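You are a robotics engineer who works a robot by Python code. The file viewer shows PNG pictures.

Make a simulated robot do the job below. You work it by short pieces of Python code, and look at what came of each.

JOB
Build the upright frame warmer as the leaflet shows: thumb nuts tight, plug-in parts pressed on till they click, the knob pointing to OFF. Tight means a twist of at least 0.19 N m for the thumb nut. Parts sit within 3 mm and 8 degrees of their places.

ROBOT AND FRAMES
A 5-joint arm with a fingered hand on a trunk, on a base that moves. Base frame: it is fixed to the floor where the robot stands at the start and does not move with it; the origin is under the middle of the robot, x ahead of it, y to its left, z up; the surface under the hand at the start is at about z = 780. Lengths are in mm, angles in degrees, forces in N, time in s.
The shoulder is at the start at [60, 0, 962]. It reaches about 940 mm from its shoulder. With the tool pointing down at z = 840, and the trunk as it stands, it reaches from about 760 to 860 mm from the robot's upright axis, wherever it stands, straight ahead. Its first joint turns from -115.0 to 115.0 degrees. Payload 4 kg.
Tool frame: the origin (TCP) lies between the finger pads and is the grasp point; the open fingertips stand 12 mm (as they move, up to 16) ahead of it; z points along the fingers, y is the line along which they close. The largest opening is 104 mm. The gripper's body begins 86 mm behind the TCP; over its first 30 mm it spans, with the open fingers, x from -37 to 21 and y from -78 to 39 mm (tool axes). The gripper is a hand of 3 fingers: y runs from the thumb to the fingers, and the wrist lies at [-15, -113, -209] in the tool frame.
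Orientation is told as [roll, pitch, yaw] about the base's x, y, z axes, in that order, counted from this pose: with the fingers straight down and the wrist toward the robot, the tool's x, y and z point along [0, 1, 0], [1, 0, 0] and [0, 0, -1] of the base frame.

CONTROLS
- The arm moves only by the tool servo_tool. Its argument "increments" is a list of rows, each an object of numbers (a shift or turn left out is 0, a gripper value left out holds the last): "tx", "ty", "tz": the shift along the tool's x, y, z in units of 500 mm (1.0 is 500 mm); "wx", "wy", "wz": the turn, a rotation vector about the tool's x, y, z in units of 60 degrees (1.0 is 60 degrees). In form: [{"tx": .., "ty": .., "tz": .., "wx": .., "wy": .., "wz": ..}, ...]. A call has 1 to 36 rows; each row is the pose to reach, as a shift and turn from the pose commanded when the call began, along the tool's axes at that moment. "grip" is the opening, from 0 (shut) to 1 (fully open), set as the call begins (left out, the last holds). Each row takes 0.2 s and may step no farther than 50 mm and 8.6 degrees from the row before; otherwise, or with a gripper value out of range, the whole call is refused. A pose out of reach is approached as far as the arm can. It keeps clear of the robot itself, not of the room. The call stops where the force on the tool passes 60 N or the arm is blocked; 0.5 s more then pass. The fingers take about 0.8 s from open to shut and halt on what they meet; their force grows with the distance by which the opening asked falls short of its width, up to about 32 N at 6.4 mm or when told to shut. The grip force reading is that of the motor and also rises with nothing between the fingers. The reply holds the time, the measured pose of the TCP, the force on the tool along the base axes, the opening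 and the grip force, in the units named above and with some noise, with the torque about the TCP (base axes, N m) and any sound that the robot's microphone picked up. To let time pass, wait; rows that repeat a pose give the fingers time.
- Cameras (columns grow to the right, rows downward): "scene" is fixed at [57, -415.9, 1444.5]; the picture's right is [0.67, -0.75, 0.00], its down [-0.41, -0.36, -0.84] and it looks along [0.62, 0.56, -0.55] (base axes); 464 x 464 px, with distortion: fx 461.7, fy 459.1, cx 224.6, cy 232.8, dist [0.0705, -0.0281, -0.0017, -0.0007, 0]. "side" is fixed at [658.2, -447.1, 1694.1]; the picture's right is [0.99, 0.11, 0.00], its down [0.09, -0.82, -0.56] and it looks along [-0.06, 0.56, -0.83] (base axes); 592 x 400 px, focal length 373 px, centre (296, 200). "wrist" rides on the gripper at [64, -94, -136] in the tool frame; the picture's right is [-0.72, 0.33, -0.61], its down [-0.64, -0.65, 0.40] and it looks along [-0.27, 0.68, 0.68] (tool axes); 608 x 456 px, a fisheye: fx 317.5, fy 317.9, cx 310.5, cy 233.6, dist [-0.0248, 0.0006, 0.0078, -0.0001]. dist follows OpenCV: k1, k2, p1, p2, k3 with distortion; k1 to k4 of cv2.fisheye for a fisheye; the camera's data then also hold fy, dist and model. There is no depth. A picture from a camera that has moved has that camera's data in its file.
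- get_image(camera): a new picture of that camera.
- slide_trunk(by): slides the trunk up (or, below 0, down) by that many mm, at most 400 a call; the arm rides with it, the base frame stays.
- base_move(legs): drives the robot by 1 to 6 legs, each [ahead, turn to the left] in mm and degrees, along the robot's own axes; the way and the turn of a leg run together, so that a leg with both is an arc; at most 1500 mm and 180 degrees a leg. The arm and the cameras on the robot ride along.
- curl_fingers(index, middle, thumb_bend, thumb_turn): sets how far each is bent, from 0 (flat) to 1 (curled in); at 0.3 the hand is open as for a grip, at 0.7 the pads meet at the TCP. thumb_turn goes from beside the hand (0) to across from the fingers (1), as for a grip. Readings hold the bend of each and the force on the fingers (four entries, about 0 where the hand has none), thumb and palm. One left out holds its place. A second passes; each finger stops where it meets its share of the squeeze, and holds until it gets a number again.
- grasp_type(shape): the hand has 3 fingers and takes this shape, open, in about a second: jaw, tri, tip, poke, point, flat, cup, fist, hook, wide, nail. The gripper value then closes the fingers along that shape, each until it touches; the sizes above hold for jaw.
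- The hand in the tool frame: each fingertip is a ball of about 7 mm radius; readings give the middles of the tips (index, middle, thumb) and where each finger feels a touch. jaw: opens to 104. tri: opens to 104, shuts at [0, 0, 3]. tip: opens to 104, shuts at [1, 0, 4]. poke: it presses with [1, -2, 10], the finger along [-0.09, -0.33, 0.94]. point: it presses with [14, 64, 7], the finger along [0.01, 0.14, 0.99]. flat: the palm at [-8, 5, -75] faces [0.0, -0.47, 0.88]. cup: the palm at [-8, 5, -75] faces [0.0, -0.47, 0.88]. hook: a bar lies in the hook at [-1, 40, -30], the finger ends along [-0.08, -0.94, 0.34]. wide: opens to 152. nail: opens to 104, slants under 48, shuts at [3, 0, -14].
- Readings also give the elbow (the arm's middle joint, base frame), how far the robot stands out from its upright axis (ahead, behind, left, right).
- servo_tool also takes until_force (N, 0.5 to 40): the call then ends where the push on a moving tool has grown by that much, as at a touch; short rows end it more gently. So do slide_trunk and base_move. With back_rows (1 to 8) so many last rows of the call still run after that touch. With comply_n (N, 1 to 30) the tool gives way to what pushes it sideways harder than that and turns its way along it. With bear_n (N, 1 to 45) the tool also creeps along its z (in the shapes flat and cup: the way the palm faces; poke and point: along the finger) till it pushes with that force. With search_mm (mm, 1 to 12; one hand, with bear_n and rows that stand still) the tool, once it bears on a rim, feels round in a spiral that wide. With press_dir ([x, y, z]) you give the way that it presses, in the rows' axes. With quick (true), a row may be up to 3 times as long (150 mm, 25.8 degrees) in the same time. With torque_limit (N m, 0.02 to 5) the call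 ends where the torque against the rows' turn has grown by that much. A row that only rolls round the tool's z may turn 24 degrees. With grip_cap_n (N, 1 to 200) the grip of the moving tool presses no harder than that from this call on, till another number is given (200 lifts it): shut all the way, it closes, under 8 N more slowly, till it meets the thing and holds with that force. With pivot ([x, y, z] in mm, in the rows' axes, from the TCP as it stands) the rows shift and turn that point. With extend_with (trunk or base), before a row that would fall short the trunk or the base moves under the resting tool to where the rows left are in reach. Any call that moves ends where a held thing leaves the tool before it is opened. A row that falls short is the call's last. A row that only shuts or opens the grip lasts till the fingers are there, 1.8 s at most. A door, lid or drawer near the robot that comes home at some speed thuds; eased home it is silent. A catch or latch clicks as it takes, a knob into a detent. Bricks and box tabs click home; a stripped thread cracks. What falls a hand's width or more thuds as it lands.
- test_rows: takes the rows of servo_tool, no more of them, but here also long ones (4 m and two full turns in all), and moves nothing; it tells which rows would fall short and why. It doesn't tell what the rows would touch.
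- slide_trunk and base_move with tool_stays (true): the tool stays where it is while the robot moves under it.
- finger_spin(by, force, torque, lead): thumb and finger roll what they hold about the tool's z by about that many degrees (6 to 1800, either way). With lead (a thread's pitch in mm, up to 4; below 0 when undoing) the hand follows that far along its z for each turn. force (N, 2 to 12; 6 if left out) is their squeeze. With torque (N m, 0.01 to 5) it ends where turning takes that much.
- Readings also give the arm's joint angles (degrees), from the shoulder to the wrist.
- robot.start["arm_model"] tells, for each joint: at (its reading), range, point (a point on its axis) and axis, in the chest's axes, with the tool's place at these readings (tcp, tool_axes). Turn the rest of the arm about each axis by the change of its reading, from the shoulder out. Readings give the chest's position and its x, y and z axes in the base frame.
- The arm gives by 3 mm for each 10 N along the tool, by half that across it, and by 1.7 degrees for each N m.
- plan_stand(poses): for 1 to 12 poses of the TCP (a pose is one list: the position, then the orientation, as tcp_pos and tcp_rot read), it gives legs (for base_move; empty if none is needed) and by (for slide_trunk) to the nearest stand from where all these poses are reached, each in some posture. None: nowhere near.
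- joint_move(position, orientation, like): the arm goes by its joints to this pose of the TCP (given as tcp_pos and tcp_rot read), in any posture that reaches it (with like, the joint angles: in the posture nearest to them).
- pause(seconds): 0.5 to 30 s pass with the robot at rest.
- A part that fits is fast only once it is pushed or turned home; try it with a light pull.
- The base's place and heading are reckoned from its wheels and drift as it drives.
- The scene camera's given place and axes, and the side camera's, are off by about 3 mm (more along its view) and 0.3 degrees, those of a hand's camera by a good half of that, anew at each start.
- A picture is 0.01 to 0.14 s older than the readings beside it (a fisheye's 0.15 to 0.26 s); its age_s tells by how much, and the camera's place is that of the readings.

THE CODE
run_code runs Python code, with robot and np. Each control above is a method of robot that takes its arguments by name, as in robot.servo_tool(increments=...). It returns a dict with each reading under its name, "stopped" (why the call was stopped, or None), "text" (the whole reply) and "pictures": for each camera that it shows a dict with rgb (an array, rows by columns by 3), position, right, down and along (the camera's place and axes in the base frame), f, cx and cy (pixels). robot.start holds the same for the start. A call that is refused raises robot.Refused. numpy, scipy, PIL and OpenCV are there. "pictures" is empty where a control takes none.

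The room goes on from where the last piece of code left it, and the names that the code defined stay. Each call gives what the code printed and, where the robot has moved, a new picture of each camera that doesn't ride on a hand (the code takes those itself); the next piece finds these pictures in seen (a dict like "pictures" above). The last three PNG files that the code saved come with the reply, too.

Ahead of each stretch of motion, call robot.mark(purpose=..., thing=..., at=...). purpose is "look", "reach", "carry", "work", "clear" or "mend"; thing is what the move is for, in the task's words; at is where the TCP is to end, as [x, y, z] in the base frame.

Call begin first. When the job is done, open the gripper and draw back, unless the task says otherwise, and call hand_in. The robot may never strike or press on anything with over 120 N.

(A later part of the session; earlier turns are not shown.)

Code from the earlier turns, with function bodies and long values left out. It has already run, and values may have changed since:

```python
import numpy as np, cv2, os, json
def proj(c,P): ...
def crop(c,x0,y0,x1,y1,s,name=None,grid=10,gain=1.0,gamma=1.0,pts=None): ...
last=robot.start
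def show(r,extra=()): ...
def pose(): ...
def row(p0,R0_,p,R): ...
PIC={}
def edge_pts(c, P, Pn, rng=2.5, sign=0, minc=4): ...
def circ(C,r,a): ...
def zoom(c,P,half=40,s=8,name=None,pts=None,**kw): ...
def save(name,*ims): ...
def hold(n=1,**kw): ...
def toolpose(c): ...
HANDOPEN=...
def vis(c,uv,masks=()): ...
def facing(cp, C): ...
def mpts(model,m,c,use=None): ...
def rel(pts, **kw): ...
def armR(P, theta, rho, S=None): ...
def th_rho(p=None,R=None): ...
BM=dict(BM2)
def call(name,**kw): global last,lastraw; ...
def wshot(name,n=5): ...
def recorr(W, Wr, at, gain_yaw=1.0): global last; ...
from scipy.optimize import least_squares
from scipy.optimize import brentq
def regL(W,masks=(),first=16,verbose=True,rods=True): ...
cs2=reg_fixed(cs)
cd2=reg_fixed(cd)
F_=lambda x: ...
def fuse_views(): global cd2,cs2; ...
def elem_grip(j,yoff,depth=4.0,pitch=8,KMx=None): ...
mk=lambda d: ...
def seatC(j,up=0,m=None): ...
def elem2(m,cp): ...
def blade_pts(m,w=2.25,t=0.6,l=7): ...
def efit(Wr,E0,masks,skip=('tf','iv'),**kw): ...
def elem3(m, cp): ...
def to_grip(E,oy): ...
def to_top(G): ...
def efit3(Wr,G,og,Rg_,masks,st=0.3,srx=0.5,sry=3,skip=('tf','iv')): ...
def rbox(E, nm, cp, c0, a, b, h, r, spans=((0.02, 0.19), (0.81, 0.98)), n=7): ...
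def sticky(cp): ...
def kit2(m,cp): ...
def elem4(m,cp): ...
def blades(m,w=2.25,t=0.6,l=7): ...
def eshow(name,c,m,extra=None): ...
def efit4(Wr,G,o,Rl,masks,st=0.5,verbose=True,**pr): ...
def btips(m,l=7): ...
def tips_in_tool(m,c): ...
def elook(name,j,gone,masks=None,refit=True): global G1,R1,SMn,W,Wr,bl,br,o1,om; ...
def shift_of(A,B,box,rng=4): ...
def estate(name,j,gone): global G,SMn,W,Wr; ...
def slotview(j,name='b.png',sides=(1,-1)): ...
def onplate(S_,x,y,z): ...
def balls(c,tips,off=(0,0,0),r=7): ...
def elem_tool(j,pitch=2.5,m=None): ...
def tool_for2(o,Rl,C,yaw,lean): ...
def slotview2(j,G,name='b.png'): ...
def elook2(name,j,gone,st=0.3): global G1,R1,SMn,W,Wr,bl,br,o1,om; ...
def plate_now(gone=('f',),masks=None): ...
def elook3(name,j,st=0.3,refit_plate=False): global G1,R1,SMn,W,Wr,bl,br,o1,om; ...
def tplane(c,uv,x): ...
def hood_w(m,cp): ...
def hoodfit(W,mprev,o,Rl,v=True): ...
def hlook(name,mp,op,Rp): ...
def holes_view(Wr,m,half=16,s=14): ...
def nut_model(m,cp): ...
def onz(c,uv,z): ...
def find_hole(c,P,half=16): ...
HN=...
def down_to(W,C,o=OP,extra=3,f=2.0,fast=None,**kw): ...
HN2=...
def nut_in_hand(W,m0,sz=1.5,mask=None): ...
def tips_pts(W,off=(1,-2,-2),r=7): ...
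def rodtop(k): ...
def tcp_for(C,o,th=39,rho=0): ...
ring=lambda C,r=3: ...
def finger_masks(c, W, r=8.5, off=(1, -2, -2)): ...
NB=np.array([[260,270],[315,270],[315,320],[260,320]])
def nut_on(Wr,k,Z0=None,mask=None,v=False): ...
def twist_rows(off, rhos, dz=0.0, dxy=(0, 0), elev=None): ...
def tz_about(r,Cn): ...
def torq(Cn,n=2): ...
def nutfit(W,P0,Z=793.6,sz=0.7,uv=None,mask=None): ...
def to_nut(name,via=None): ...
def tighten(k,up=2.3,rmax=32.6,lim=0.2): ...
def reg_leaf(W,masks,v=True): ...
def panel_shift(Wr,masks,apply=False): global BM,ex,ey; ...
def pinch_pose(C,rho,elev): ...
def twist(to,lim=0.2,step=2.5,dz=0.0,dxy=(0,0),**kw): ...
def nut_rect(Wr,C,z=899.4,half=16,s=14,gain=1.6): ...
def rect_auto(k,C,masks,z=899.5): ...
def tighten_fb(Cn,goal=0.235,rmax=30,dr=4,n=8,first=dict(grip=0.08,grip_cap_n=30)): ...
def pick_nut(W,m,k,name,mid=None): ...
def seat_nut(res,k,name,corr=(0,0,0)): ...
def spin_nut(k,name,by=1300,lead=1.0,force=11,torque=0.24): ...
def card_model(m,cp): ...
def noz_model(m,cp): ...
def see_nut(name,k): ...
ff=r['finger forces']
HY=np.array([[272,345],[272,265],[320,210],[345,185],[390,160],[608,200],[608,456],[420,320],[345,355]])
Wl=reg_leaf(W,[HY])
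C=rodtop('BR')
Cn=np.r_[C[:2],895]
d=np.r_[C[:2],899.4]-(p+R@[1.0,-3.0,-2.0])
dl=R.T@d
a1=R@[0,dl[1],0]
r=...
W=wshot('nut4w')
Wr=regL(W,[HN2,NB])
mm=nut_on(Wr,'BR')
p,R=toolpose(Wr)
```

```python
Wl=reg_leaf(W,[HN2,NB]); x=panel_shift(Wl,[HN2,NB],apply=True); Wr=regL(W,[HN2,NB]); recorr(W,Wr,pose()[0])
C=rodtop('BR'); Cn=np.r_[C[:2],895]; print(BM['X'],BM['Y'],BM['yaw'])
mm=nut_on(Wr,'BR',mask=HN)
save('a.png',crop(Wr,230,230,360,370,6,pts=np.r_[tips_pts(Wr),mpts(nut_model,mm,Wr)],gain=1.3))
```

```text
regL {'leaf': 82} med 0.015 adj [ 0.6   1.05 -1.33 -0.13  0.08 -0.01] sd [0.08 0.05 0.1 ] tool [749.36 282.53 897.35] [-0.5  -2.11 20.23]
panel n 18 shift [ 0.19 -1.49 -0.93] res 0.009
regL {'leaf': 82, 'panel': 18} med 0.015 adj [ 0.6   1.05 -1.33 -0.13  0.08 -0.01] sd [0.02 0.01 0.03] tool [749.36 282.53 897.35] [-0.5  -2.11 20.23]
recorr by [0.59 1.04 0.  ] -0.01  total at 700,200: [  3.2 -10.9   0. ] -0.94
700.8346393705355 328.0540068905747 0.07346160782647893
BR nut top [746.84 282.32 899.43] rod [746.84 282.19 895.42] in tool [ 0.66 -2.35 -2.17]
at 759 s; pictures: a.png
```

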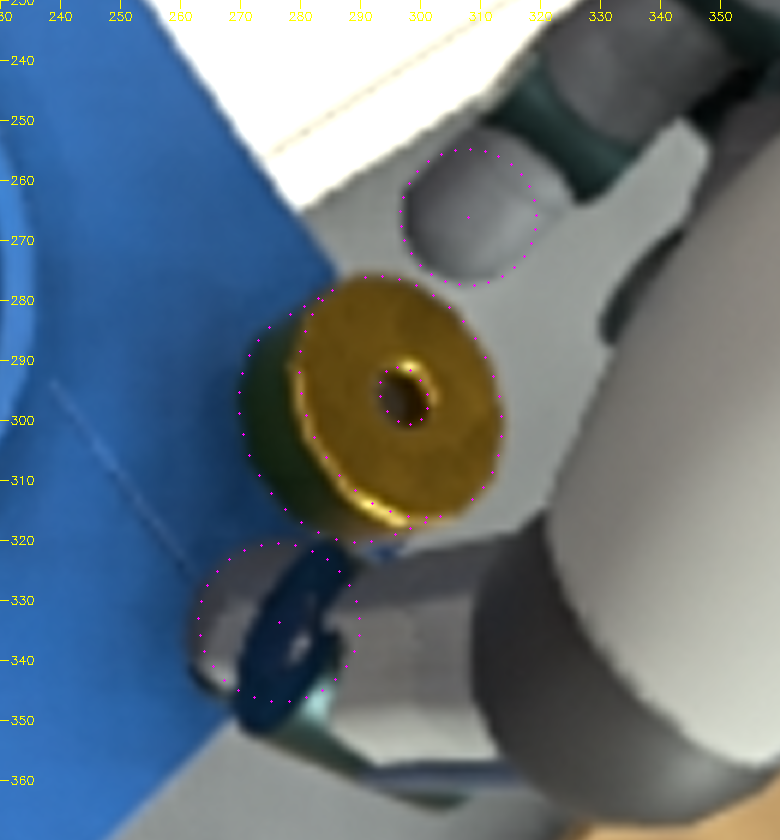

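```python
robot.mark(purpose='work',thing='thumb nut',at=[float(C[0]+2),float(C[1]),897.0])
r=rel([[0,0,0.3]]*2,grip=0.1,grip_cap_n=30,extra=['fingertips','finger forces'])
ff=r['finger forces']; t=np.array(r['fingertips'])
if min(ff[0],ff[4])>15 and abs(t[2,0])<3 and np.hypot(*r['mean force'][:2])<5:
    ok=tighten_fb(Cn,rmax=38,dr=5,first={},n=7); print(ok)
W=wshot('nut4x'); Wr=regL(W,[HN2,NB]); save('a.png',crop(Wr,230,230,360,370,5,pts=tips_pts(Wr),gain=1.3),nut_rect(Wr,C))
```

```text
stopped=None | time=760.2 | tcp_pos=[751.0, 283.9, 896.3] | tcp_rot=[-0.5, -2.2, 20.26] | contact_force=[0.5, -0.9, 1.0] | ft_torque=[0.01, -0.01, 0.03] | gripper_width=13.3 | grip_force=18.9 | fingertips=[[1.3, 13.8, 3.9], [-8.0, -2.5, -55.8], [-1.6, -17.9, 2.4]] | finger forces=[22.1, 0.0, 0.0, 0.1, 21.6, 0.1]
   > touch: [[1.3, 10.8, 3.6], -, [0.0, -13.7, 2.7]]
   > joints allow a turn about the tool's z of: [0.0, 0.0]
Traceback (most recent call last):
  File "code301", line 4, in <module>
    if min(ff[0],ff[4])>15 and abs(t[2,0])<3 and np.hypot(*r['mean force'][:2])<5:
                                                           ~^^^^^^^^^^^^^^
KeyError: 'mean force'
at 760 s; pictures: scene, side
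```

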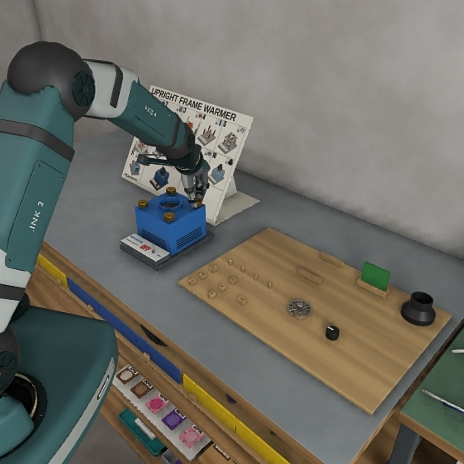

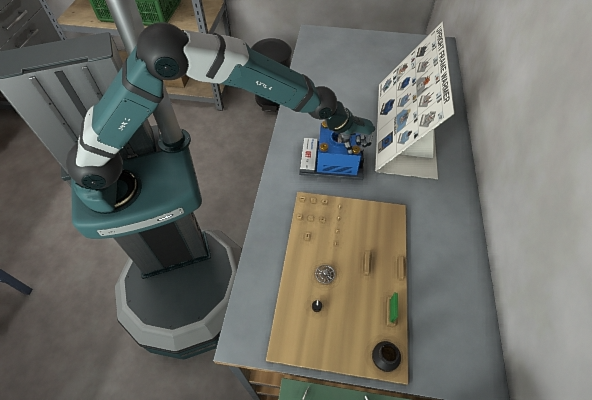

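```python
ok=tighten_fb(Cn,rmax=38,dr=5,first={},n=7); print(ok)
W=wshot('nut4x'); Wr=regL(W,[HN2,NB]); save('a.png',crop(Wr,230,230,360,370,5,pts=tips_pts(Wr),gain=1.3),nut_rect(Wr,C))
```

```text
rho 4.6 Tz 0.039 F [-4.68, 9.46, 0.15] tips [ 2.3  0.9 -0.2] [ 0.  -8.3  0.5] ff 13.0,0.0 w 9.7 touch [[-0.9, 0.4, 5.1], None, None]  []
slipping
False
nut4x tool by camera [746.5 285.3 895.1] [ 2.83 -2.14 16.  ]
regL {'leaf': 77, 'panel': 7} med 0.151 adj [-2.47  1.    4.96 -0.44  0.91 -0.66] sd [0.06 0.03 0.08] tool [744.04 286.34 900.01] [ 2.65 -1.14 15.34]
at 762 s; pictures: scene, side, a.png
```

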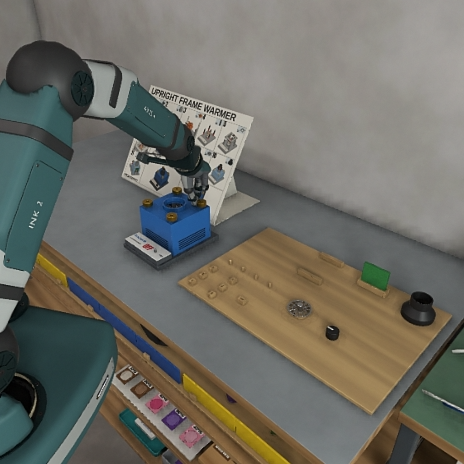

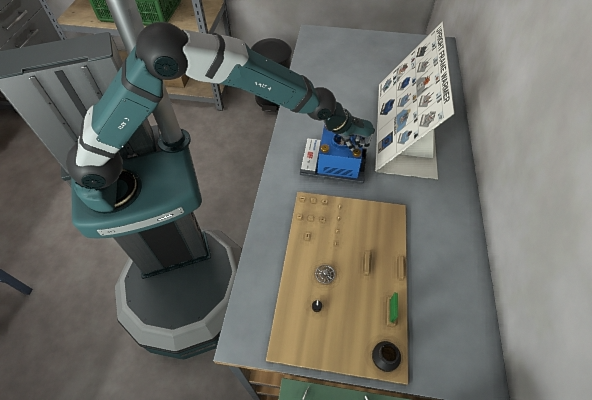

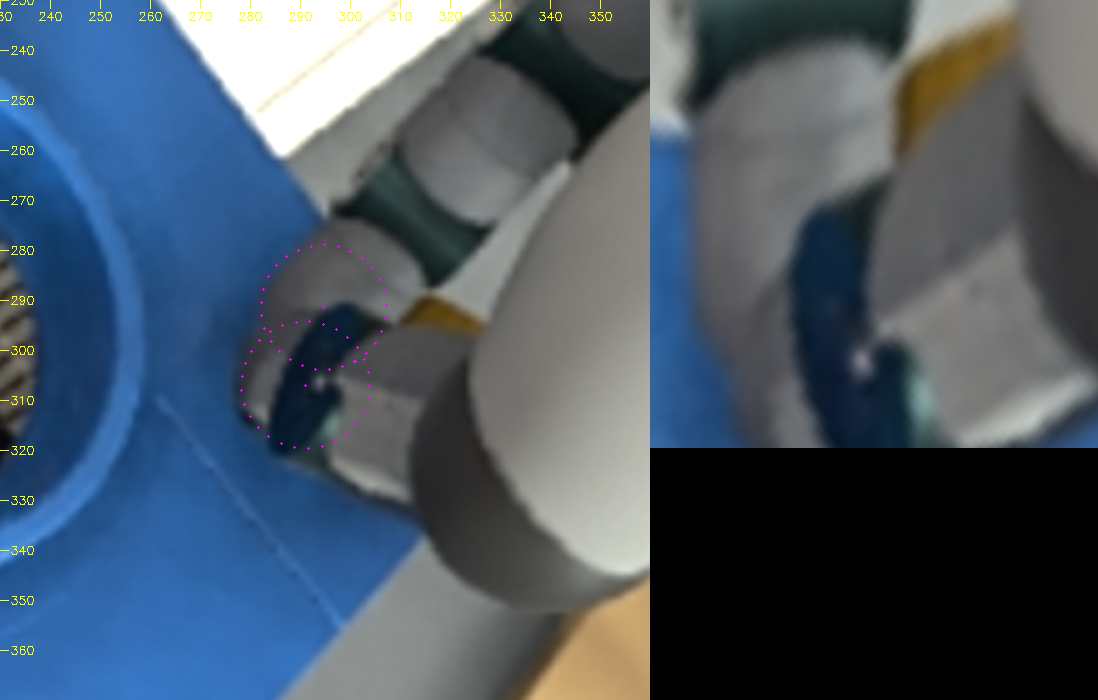

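```python
robot.mark(purpose='mend',thing='thumb nut',at=[748.0,275.0,912.0])
R=pose()[1]; d=R@[2.5,0,0]
r=rel([d*0.6+[0,0,2],d+[0,0,7],d+[0,0,13],d+[0,0,17],d+[0,0,18],d+[0,0,18]],grip=0.35,extra=['fingertips','finger forces'])
W=wshot('nut4y'); Wl=reg_leaf(W,[HN,NB])
save('a.png',crop(W,0,0,608,456,2.5,grid=50))
fuse_views(); save('b.png',zoom(cs2,[700,335,860],55,8),zoom(cd2,[700,335,860],45,9))
x=panel_shift(Wl,[HN])
```

```text
stopped=None | time=763.0 | tcp_pos=[749.9, 285.6, 915.3] | tcp_rot=[2.9, -2.1, 15.96] | contact_force=[-0.1, 0.2, 0.5] | ft_torque=[-0.01, 0.0, 0.0] | gripper_width=36.7 | grip_force=0.0 | fingertips=[[-0.5, 25.5, 4.1], [-9.3, -4.4, -47.1], [0.7, -26.2, 3.5]] | finger forces=[0.0, 0.0, 0.1, 0.0, 0.0, 0.0]
   > joints allow a turn about the tool's z of: [0.0, 0.0]
nut4y tool by camera [749.3 284.6 915.4] [ 2.81 -2.17 15.99]
regL {'leaf': 94} med 0.023 adj [ 0.08 -0.6  -0.44 -0.04  0.05 -0.  ] sd [0.07 0.04 0.1 ] tool [749.36 284.05 914.99] [ 2.78 -2.11 15.99]
panel n 24 shift [ 6.27 -8.64 -3.94] res 0.008
at 763 s; pictures: scene, side, a.png, b.png
```

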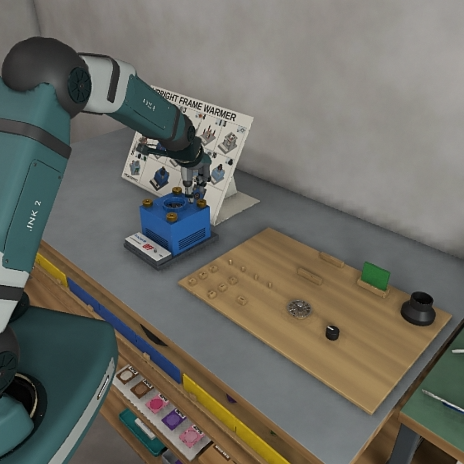

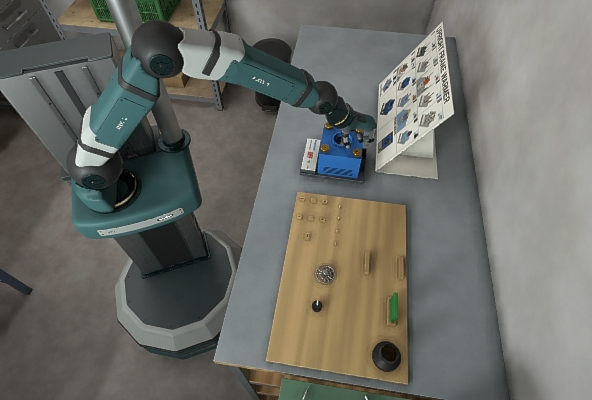

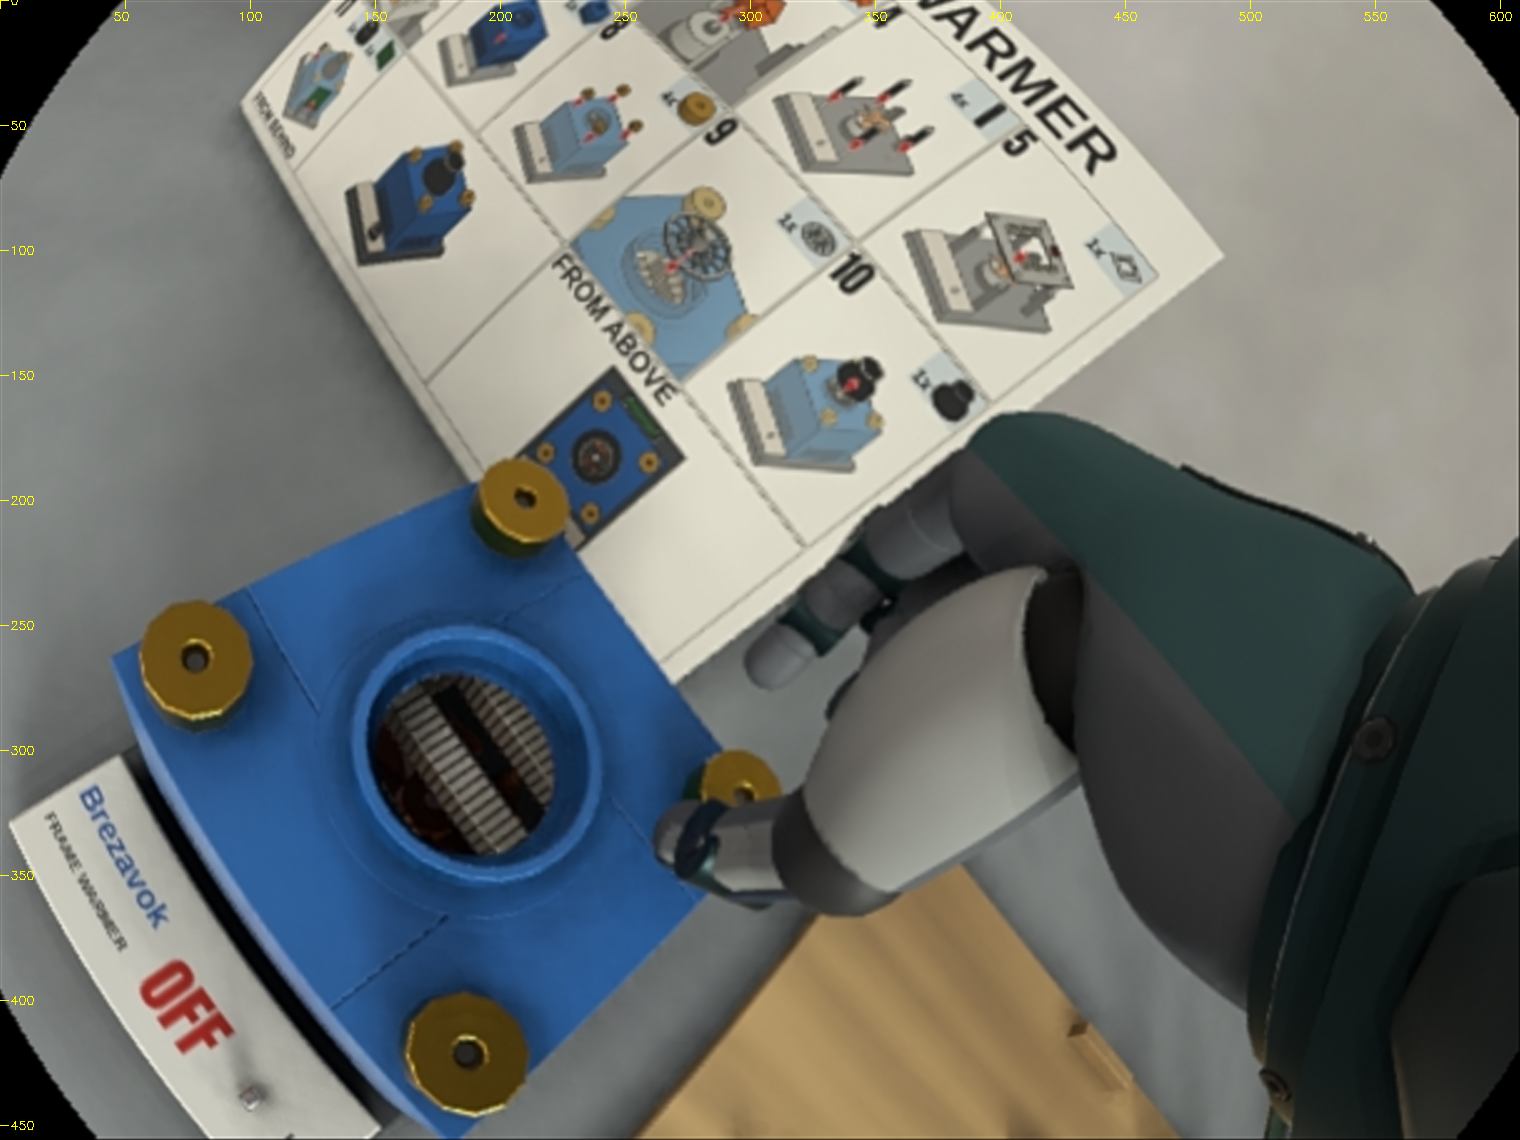

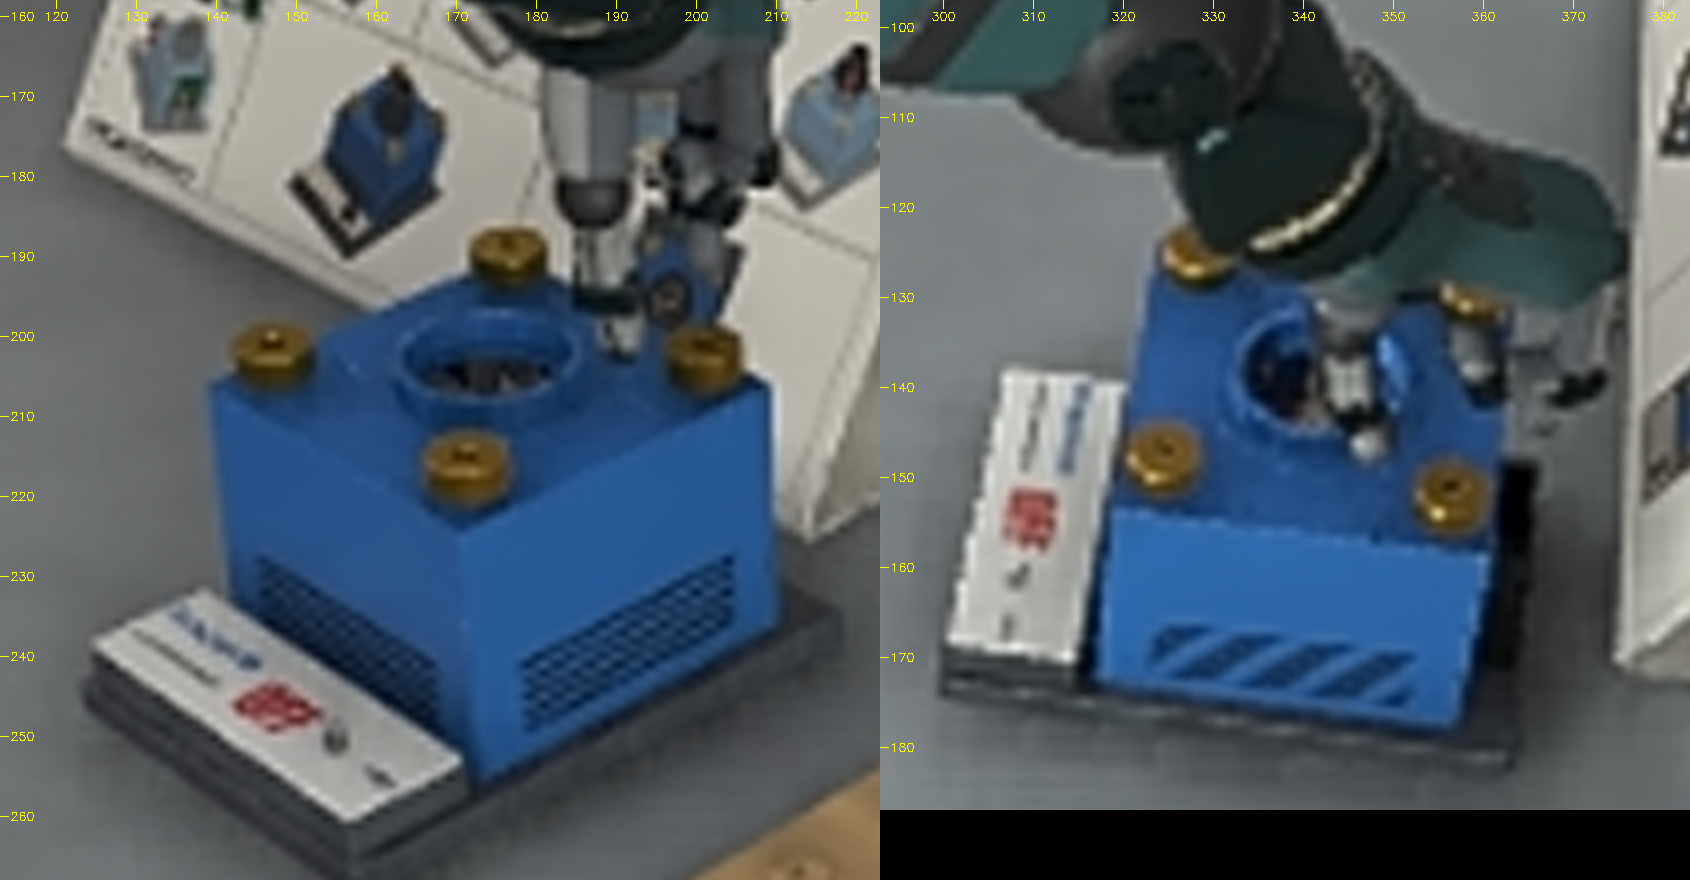

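```python
BMprev=dict(BM); Cprev=rodtop('BR')
Wl=reg_leaf(W,[HN,NB],False); x=panel_shift(Wl,[HN],apply=True); Wr=regL(W,[HN,NB]); recorr(W,Wr,pose()[0])
C=rodtop('BR'); Cn=np.r_[C[:2],895]; print(BM['X'],BM['Y'],BM['yaw'],C)
def facet_phase(w,C,masks,z=899.2):
    # world azimuth (mod 30) of the corners, from the outline of the top face
    an=np.arange(0,360,2.5); P=circ([C[0],C[1],z],11.8,an); Pn=circ([C[0],C[1],z],11.8,an+1)
    e,n,ok=edge_pts(w,P,Pn,2.5,0,4); ok&=vis(w,proj(w,P),masks); f=facing(np.array(w['position']),C); ok&=np.cos(np.radians(an-f))<0.1
    Q=np.array([onz(w,uv,z) for uv in e[ok]])-[C[0],C[1],z]; r=np.hypot(Q[:,0],Q[:,1]); t=np.arctan2(Q[:,1],Q[:,0])
    A=np.c_[np.ones(len(t)),np.cos(t),np.sin(t),np.cos(2*t),np.sin(2*t),np.cos(12*t),np.sin(12*t)]
    c=least_squares(lambda c:A@c-r,np.r_[11.8,np.zeros(6)],loss='cauchy',f_scale=0.15).x
    ph=np.degrees(np.arctan2(c[6],c[5]))/12%30; print('n',len(t),'corner azimuth',round(ph,1),'amp',np.hypot(c[5],c[6]).round(2)); return ph
wprev=reg_leaf(PIC['nut4w'],[HN2,NB],False)
facet_phase(wprev,Cprev,[HN]); facet_phase(Wr,C,[HN])
save('a.png',nut_rect(wprev,Cprev,s=18),nut_rect(Wr,C,s=18))
```

```text
panel n 24 shift [ 6.27 -8.64 -3.94] res 0.008
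regL {'leaf': 94, 'panel': 24} med 0.019 adj [ 0.08 -0.6  -0.45 -0.04  0.04 -0.  ] sd [0.03 0.01 0.03] tool [749.35 284.05 914.98] [ 2.78 -2.12 15.99]
recorr by [ 0.08 -0.6   0.  ] -0.0  total at 700,200: [  3.3 -11.5   0. ] -0.94
707.1076379345794 319.41086870358276 -3.868523223806448 [749.85484772 270.49538081 895.41547217]
n 71 corner azimuth 13.5 amp 0.15
n 39 corner azimuth 10.7 amp 0.09
at 763 s; pictures: a.png
```

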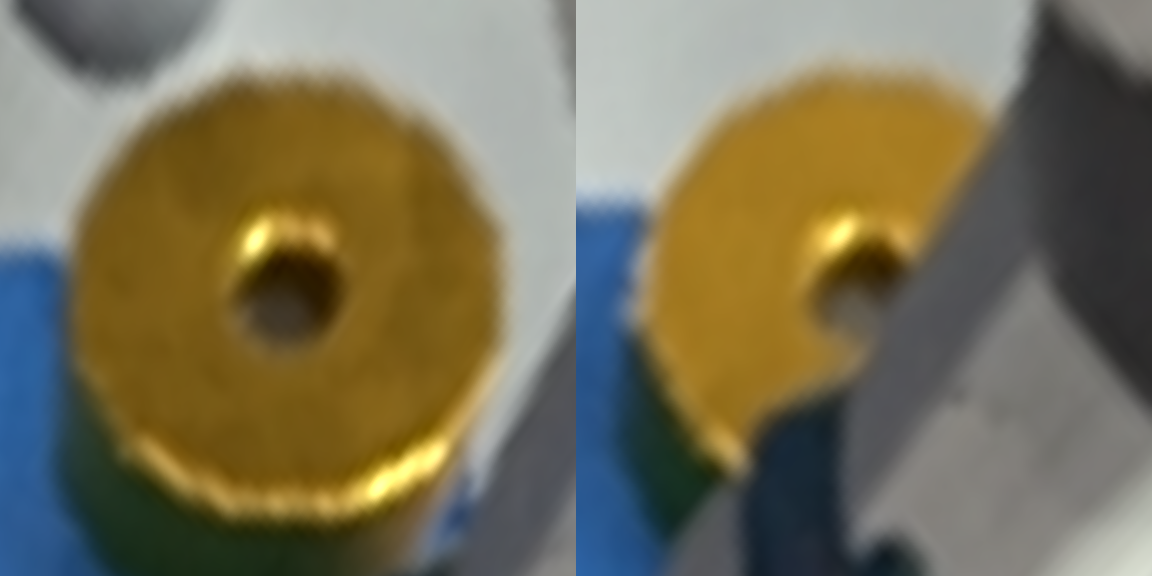

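```python
p,R=toolpose(Wr); pm,Rm=pose()
G=pinch_pose(np.r_[C[:2],895.6],-9.5,2); Rn=armR(np.array(G[:3]),G[3],G[4]); print(np.degrees(np.arctan2(Rn[1,1],Rn[0,1])))
# rows from the camera's pose, so that the reading's noise does not enter
def go_pinch(Wr,Cm,rho,elev,o,fr,**kw):
    p,R=toolpose(Wr); pm,Rm=pose(); x0=th_rho(); A0=armR(pm,*x0); B0=p+R@o; rows=[]
    def at(Bk,th,rh):
        Rn=R
        for _ in range(4): pn=Bk-Rn@o; Rn=armR(pm+pn-p,th,rh)@A0.T@R
        return Bk-Rn@o,Rn
    th=brentq(lambda t:at(Cm,t,rho)[1][2,1]-np.sin(np.radians(elev)),15,60)
    for s,sz in fr:
        pn,Rn=at(B0+(Cm-B0)*np.array([s,s,sz]),x0[0]+(th-x0[0])*s,x0[1]+(rho-x0[1])*s); rows.append(row(p,R,pn,Rn))
    r=call('servo_tool',increments=rows,**kw); show(r,['fingertips','finger forces']); return r
robot.mark(purpose='mend',thing='thumb nut',at=[float(G[0]),float(G[1]),897.0])
r=go_pinch(Wr,np.r_[C[:2],895.6],-9.5,2,np.array([0.5,-2.7,1.6]),[(0.2,0),(0.55,0.03),(0.85,0.12),(1,0.3),(1,0.6),(1,0.85),(1,1),(1,1),(1,1)],grip=0.33)
W=wshot('nut4z'); Wr=regL(W,[HN2,NB]); mm=nut_on(Wr,'BR',mask=HN); p,R=toolpose(Wr); print('mid in tool',(R.T@(np.r_[C[:2],895.6]-p)).round(2))
facet_phase(Wr,C,[HN])
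save('a.png',crop(Wr,230,230,360,370,6,pts=np.r_[tips_pts(Wr),mpts(nut_model,mm,Wr)],gain=1.3),nut_rect(Wr,C,s=18))
```

```text
26.756494230490603
stopped=None | time=764.8 | tcp_pos=[753.0, 273.1, 897.0] | tcp_rot=[-6.1, -2.0, 26.86] | contact_force=[-0.3, 0.0, 0.4] | ft_torque=[-0.04, -0.01, 0.0] | gripper_width=34.2 | grip_force=0.1 | fingertips=[[-0.1, 24.1, 4.5], [-9.3, -4.4, -47.1], [-0.7, -24.4, 3.4]] | finger forces=[0.0, 0.0, 0.0, 0.1, 0.9, 0.0]
   > mean force: [-0.51, 0.17, 0.97]
   > touch: [-, -, [3.4, -28.7, 12.2]]
   > joints allow a turn about the tool's z of: [0.0, 0.0]
nut4z tool by camera [752.4 273.9 897.2] [-6.05 -1.95 26.97]
regL {'leaf': 88, 'panel': 19} med 0.025 adj [-0.33 -1.72  0.68 -0.09  0.05 -0.09] sd [0.02 0.01 0.04] tool [752.05 272.2  897.89] [-6.11 -1.87 26.88]
BR nut top [749.85 270.59 899.44] rod [749.85 270.5  895.42] in tool [-0.61 -2.63 -1.58]
mid in tool [-0.29 -2.8   2.24]
n 64 corner azimuth 11.4 amp 0.15
at 765 s; pictures: scene, side, a.png
```

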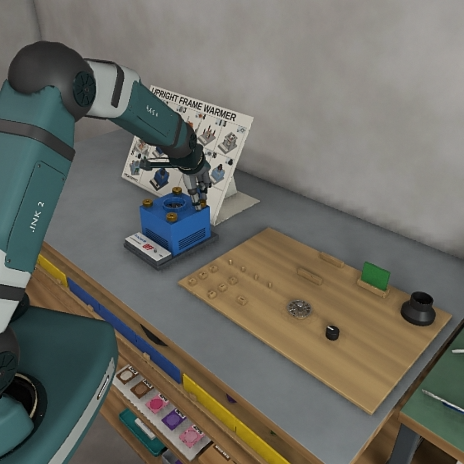

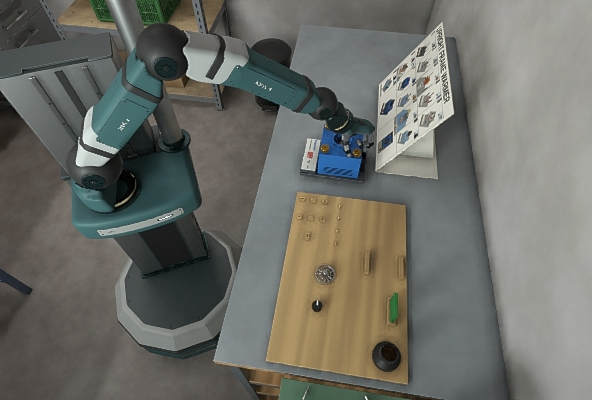

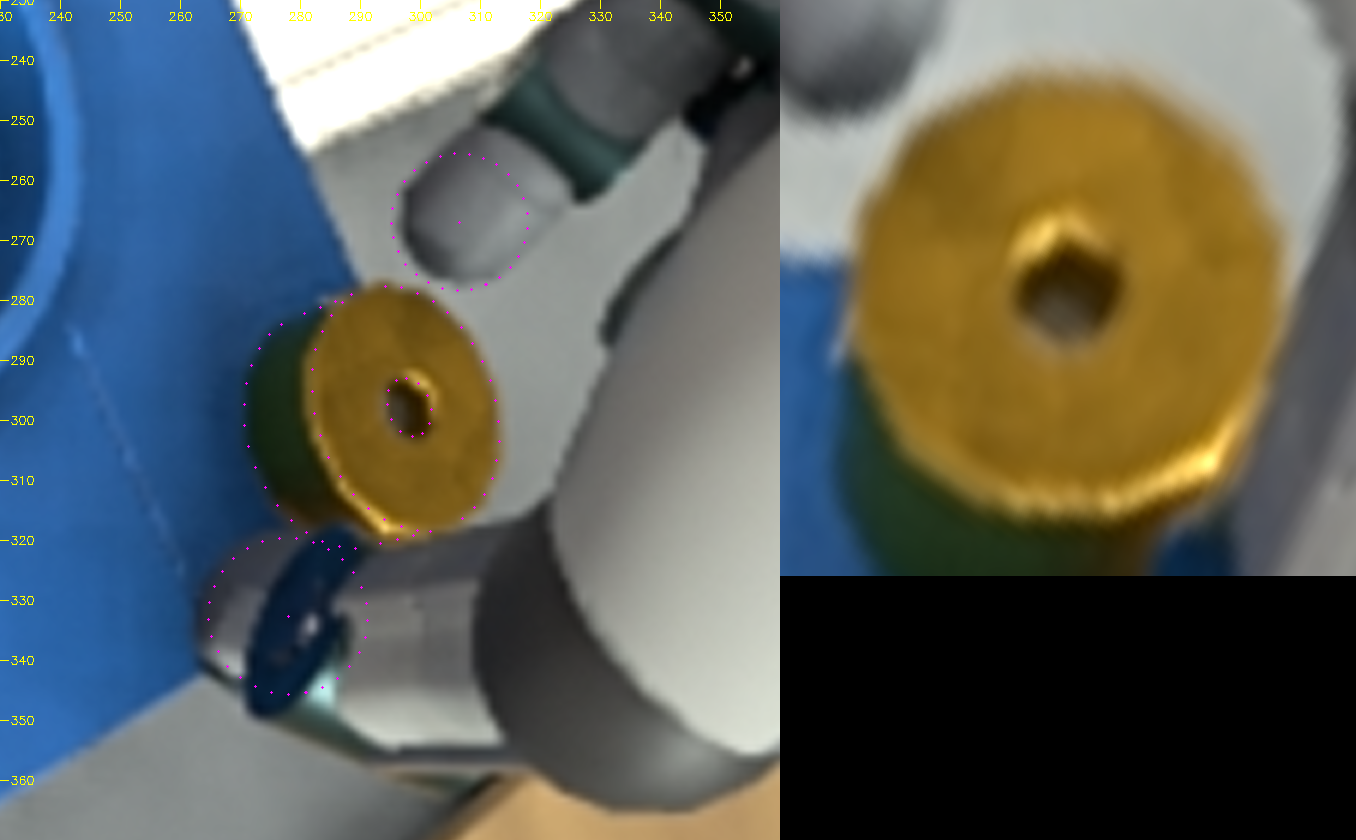

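```python
def tighten_cam(k,goal=0.235,rmax=32,dr=5,n=8,x0=0.8):
    C=rodtop(k); Cn=np.r_[C[:2],895]
    for i in range(n):
        W=wshot('tw',3); Wr=regL(W,[HN2,NB],verbose=False); p,R=toolpose(Wr); t=np.array(last['fingertips'])
        zt=(p+R@[0.7,-3,1.6])[2]; e=R.T@(np.r_[C[:2],zt]-p); ex_=np.clip(e[0]-x0,-1.2,1.2)
        F=np.array(last.get('mean force') or last['contact_force'],float); Fl=R.T@F
        d=R@[ex_,np.clip(Fl[1]*0.2,-0.6,0.6),0]; r0=th_rho()[1]
        if r0+dr>rmax+1: print('out of range'); break
        off=np.array([0,(t[0,1]+t[2,1])/2,3.6])
        rows,info=twist_rows(off,r0+dr*np.array([0.5,1]),dz=float(np.clip((F[2]-0.5)*0.25,-0.5,0.5)),dxy=d[:2])
        r=call('servo_tool',increments=rows+[rows[-1]]*2)
        T=tz_about(r,Cn)[2]; t=np.array(r['fingertips']); ff=r['finger forces']; Fl=pose()[1].T@np.array(r.get('mean force') or r['contact_force'])
        print(f"  nut was {e.round(1)} rho {th_rho()[1]:.1f} Tz {T:.3f} Ftool {Fl.round(1)} tips {t[0]} {t[2]} ff {ff[0]},{ff[4]} touch {r.get('touch')}", r['stopped'] or '', [l for l in r['text'].split('\n') if 'heard' in l])
        if min(ff[0],ff[4])<8 or abs(t[2,0])>7.5 or abs(Fl[0])>6: print('slipping'); hold(1,grip=0.33); return False
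        if T>goal:
            if torq(Cn,2)>goal-0.005: return True
    return False
robot.mark(purpose='work',thing='thumb nut',at=[float(G[0]),float(G[1]),897.0])
d=R@[-1.1,0,0]; d[2]=0.3
r=rel([d]*3,grip=0.1,grip_cap_n=30,extra=['fingertips','finger forces'])
ff=r['finger forces']; t=np.array(r['fingertips'])
if min(ff[0],ff[4])>15 and abs(t[2,0])<3 and np.hypot(*r['contact_force'][:2])<5:
    ok=tighten_cam('BR'); print(ok)
else: hold(1,grip=0.33)
W=wshot('nut4A'); Wr=regL(W,[HN2,NB]); save('a.png',crop(Wr,230,230,360,370,5,pts=tips_pts(Wr),gain=1.3),nut_rect(Wr,C))
```

```text
stopped=None | time=765.9 | tcp_pos=[751.9, 271.0, 896.7] | tcp_rot=[-6.1, -1.9, 26.86] | contact_force=[-2.6, -1.0, 0.9] | ft_torque=[0.02, 0.03, -0.05] | gripper_width=19.7 | grip_force=29.6 | fingertips=[[0.7, 15.0, 2.9], [-9.9, -4.2, -53.1], [-0.3, -17.1, 2.3]] | finger forces=[25.6, 0.1, 0.0, 0.0, 28.3, 0.0]
   > mean force: [-2.35, -0.61, 0.36]
   > touch: [[1.0, 10.7, 3.5], -, [-0.2, -12.8, 1.6]]
   > joints allow a turn about the tool's z of: [0.0, 0.0]
tw tool by camera [752.5 270.6 897.4] [-6.07 -1.82 26.85]
  nut was [ 1.2 -2.1  1.6] rho -4.5 Tz 0.001 Ftool [ 0.6 -1.8 -0.2] tips [ 0.7 15.   2.9] [ -0.9 -16.4   2. ] ff 25.3,27.0 touch [[0.7, 11.6, 3.2], None, [-0.6, -13.1, 2.1]]  []
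tw tool by camera [751.3 272.1 897.6] [-2.91 -2.   22.49]
  nut was [ 0.6 -2.   1.6] rho 0.4 Tz 0.054 Ftool [ 2.2 -0.1  0.3] tips [ 1.8 14.2  4.3] [ -1.6 -15.6   2.4] ff 26.6,26.4 touch [[0.8, 10.7, 2.7], None, [-1.8, -13.5, 1.5]]  []
tw tool by camera [751.4 269.9 897.8] [ 0.26 -1.96 18.33]
  nut was [ 0.3 -1.9  1.6] rho 5.1 Tz 0.113 Ftool [ 1.9  0.1 -0.2] tips [ 1.8 14.2  4.3] [ -2.7 -16.6   2.1] ff 27.7,27.1 touch [[1.5, 10.9, 3.1], None, [-1.5, -11.6, 1.7]]  []
tw tool by camera [750.9 271.1 897.6] [ 3.18 -2.09 14.33]
  nut was [ 0.  -1.8  1.6] rho 10.0 Tz 0.134 Ftool [ 2.2 -1.3  0. ] tips [ 1.8 14.2  4.3] [ -2.7 -16.6   2.1] ff 28.5,28.5 touch [[0.6, 10.3, 3.0], None, [-3.3, -12.6, 2.5]]  []
tw tool by camera [751.9 271.1 898.3] [ 6.36 -1.94 10.2 ]
  nut was [ 0.2 -1.9  1.6] rho 15.5 Tz 0.253 Ftool [2.8 1.  0. ] tips [ 1.8 14.2  4.3] [ -2.8 -15.6   2.5] ff 30.4,28.1 touch [[0.7, 12.2, 2.5], None, [-2.0, -12.6, 2.3]]  []
Tz [0.253 0.252 0.242] mean [-0.055  0.005  0.249] tips [1.8, 14.2, 4.3] [-2.8, -15.6, 2.5] [30.5, 0.0, 0.1, 0.0, 29.3, 0.1]
True
nut4A tool by camera [750.7 269.3 897.8] [ 9.82 -1.96  5.49]
regL {'leaf': 67, 'panel': 22} med 0.019 adj [ 0.77  0.35 -0.43 -0.11  0.07  0.12] sd [0.04 0.01 0.04] tool [751.46 269.68 897.41] [ 9.72 -1.87  5.62]
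at 771 s; pictures: scene, side, a.png
```

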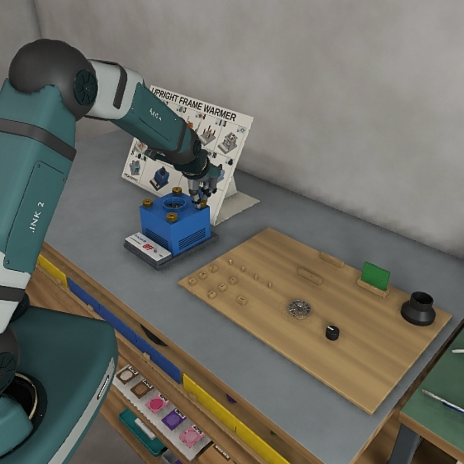

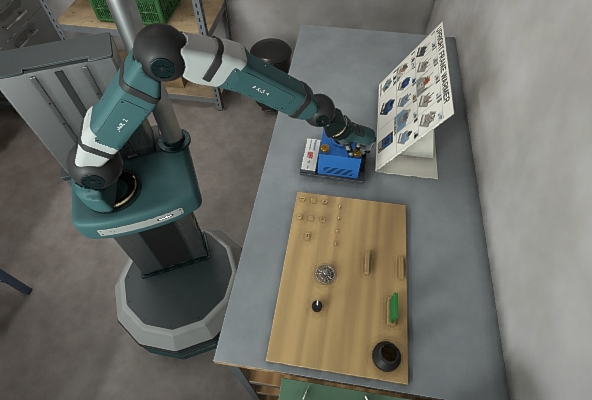

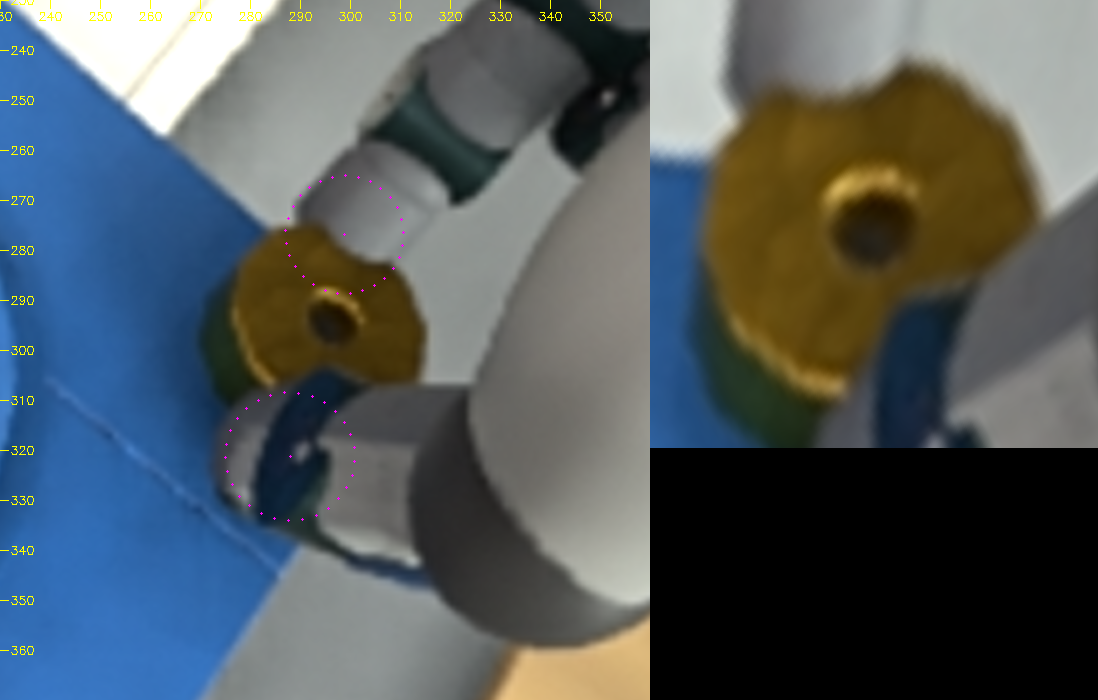

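```python
p=pose()[0]; robot.mark(purpose='clear',thing='thumb nut',at=[float(p[0]),float(p[1]),930.0])
hold(1,grip=0.33)
recorr(W,Wr,pose()[0])
Pg=np.array([686.7,-63,798.]); ims=[]
for k in PIC:
    c=PIC[k]
    if 'rgb' not in c or c.get('model')!='fisheye': continue
    u,v=proj(c,Pg); d=np.linalg.norm(Pg-c['position'])
    if 40<u<570 and 40<v<420 and d<330 and vis(c,np.array([[u,v]]),[HANDOPEN])[0]: print(k,int(u),int(v),int(d))
fuse_views(); save('a.png',zoom(cs2,Pg,22,18),zoom(cd2,Pg,22,18))
ims=[]
for k in ('nut2h','nut3h'):
    c=PIC[k]; ims.append(zoom(c,Pg,55,8,gain=1.3))
save('b.png',*ims)
```

```text
stopped=None | time=772.6 | tcp_pos=[753.1, 268.7, 896.6] | tcp_rot=[9.9, -2.0, 5.16] | contact_force=[0.5, 0.4, -0.7] | ft_torque=[0.0, 0.0, -0.01] | gripper_width=32.9 | grip_force=0.0 | fingertips=[[0.1, 24.3, 3.7], [-9.9, -4.0, -48.1], [-0.4, -25.9, 3.6]] | finger forces=[0.1, 0.0, 0.0, 0.0, 0.0, 0.0]
   > mean force: [0.13, 0.37, -0.28]
   > joints allow a turn about the tool's z of: [0.0, 0.0]
recorr by [0.77 0.34 0.  ] 0.12  total at 700,200: [  4.2 -11.3   0. ] -0.83
d5 190 302 326
d6 177 290 322
d8 286 116 286
d9 286 116 286
s2h 363 377 305
nut2h 266 209 236
nut3h 205 180 222
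at 773 s; pictures: scene, side, a.png, b.png
```

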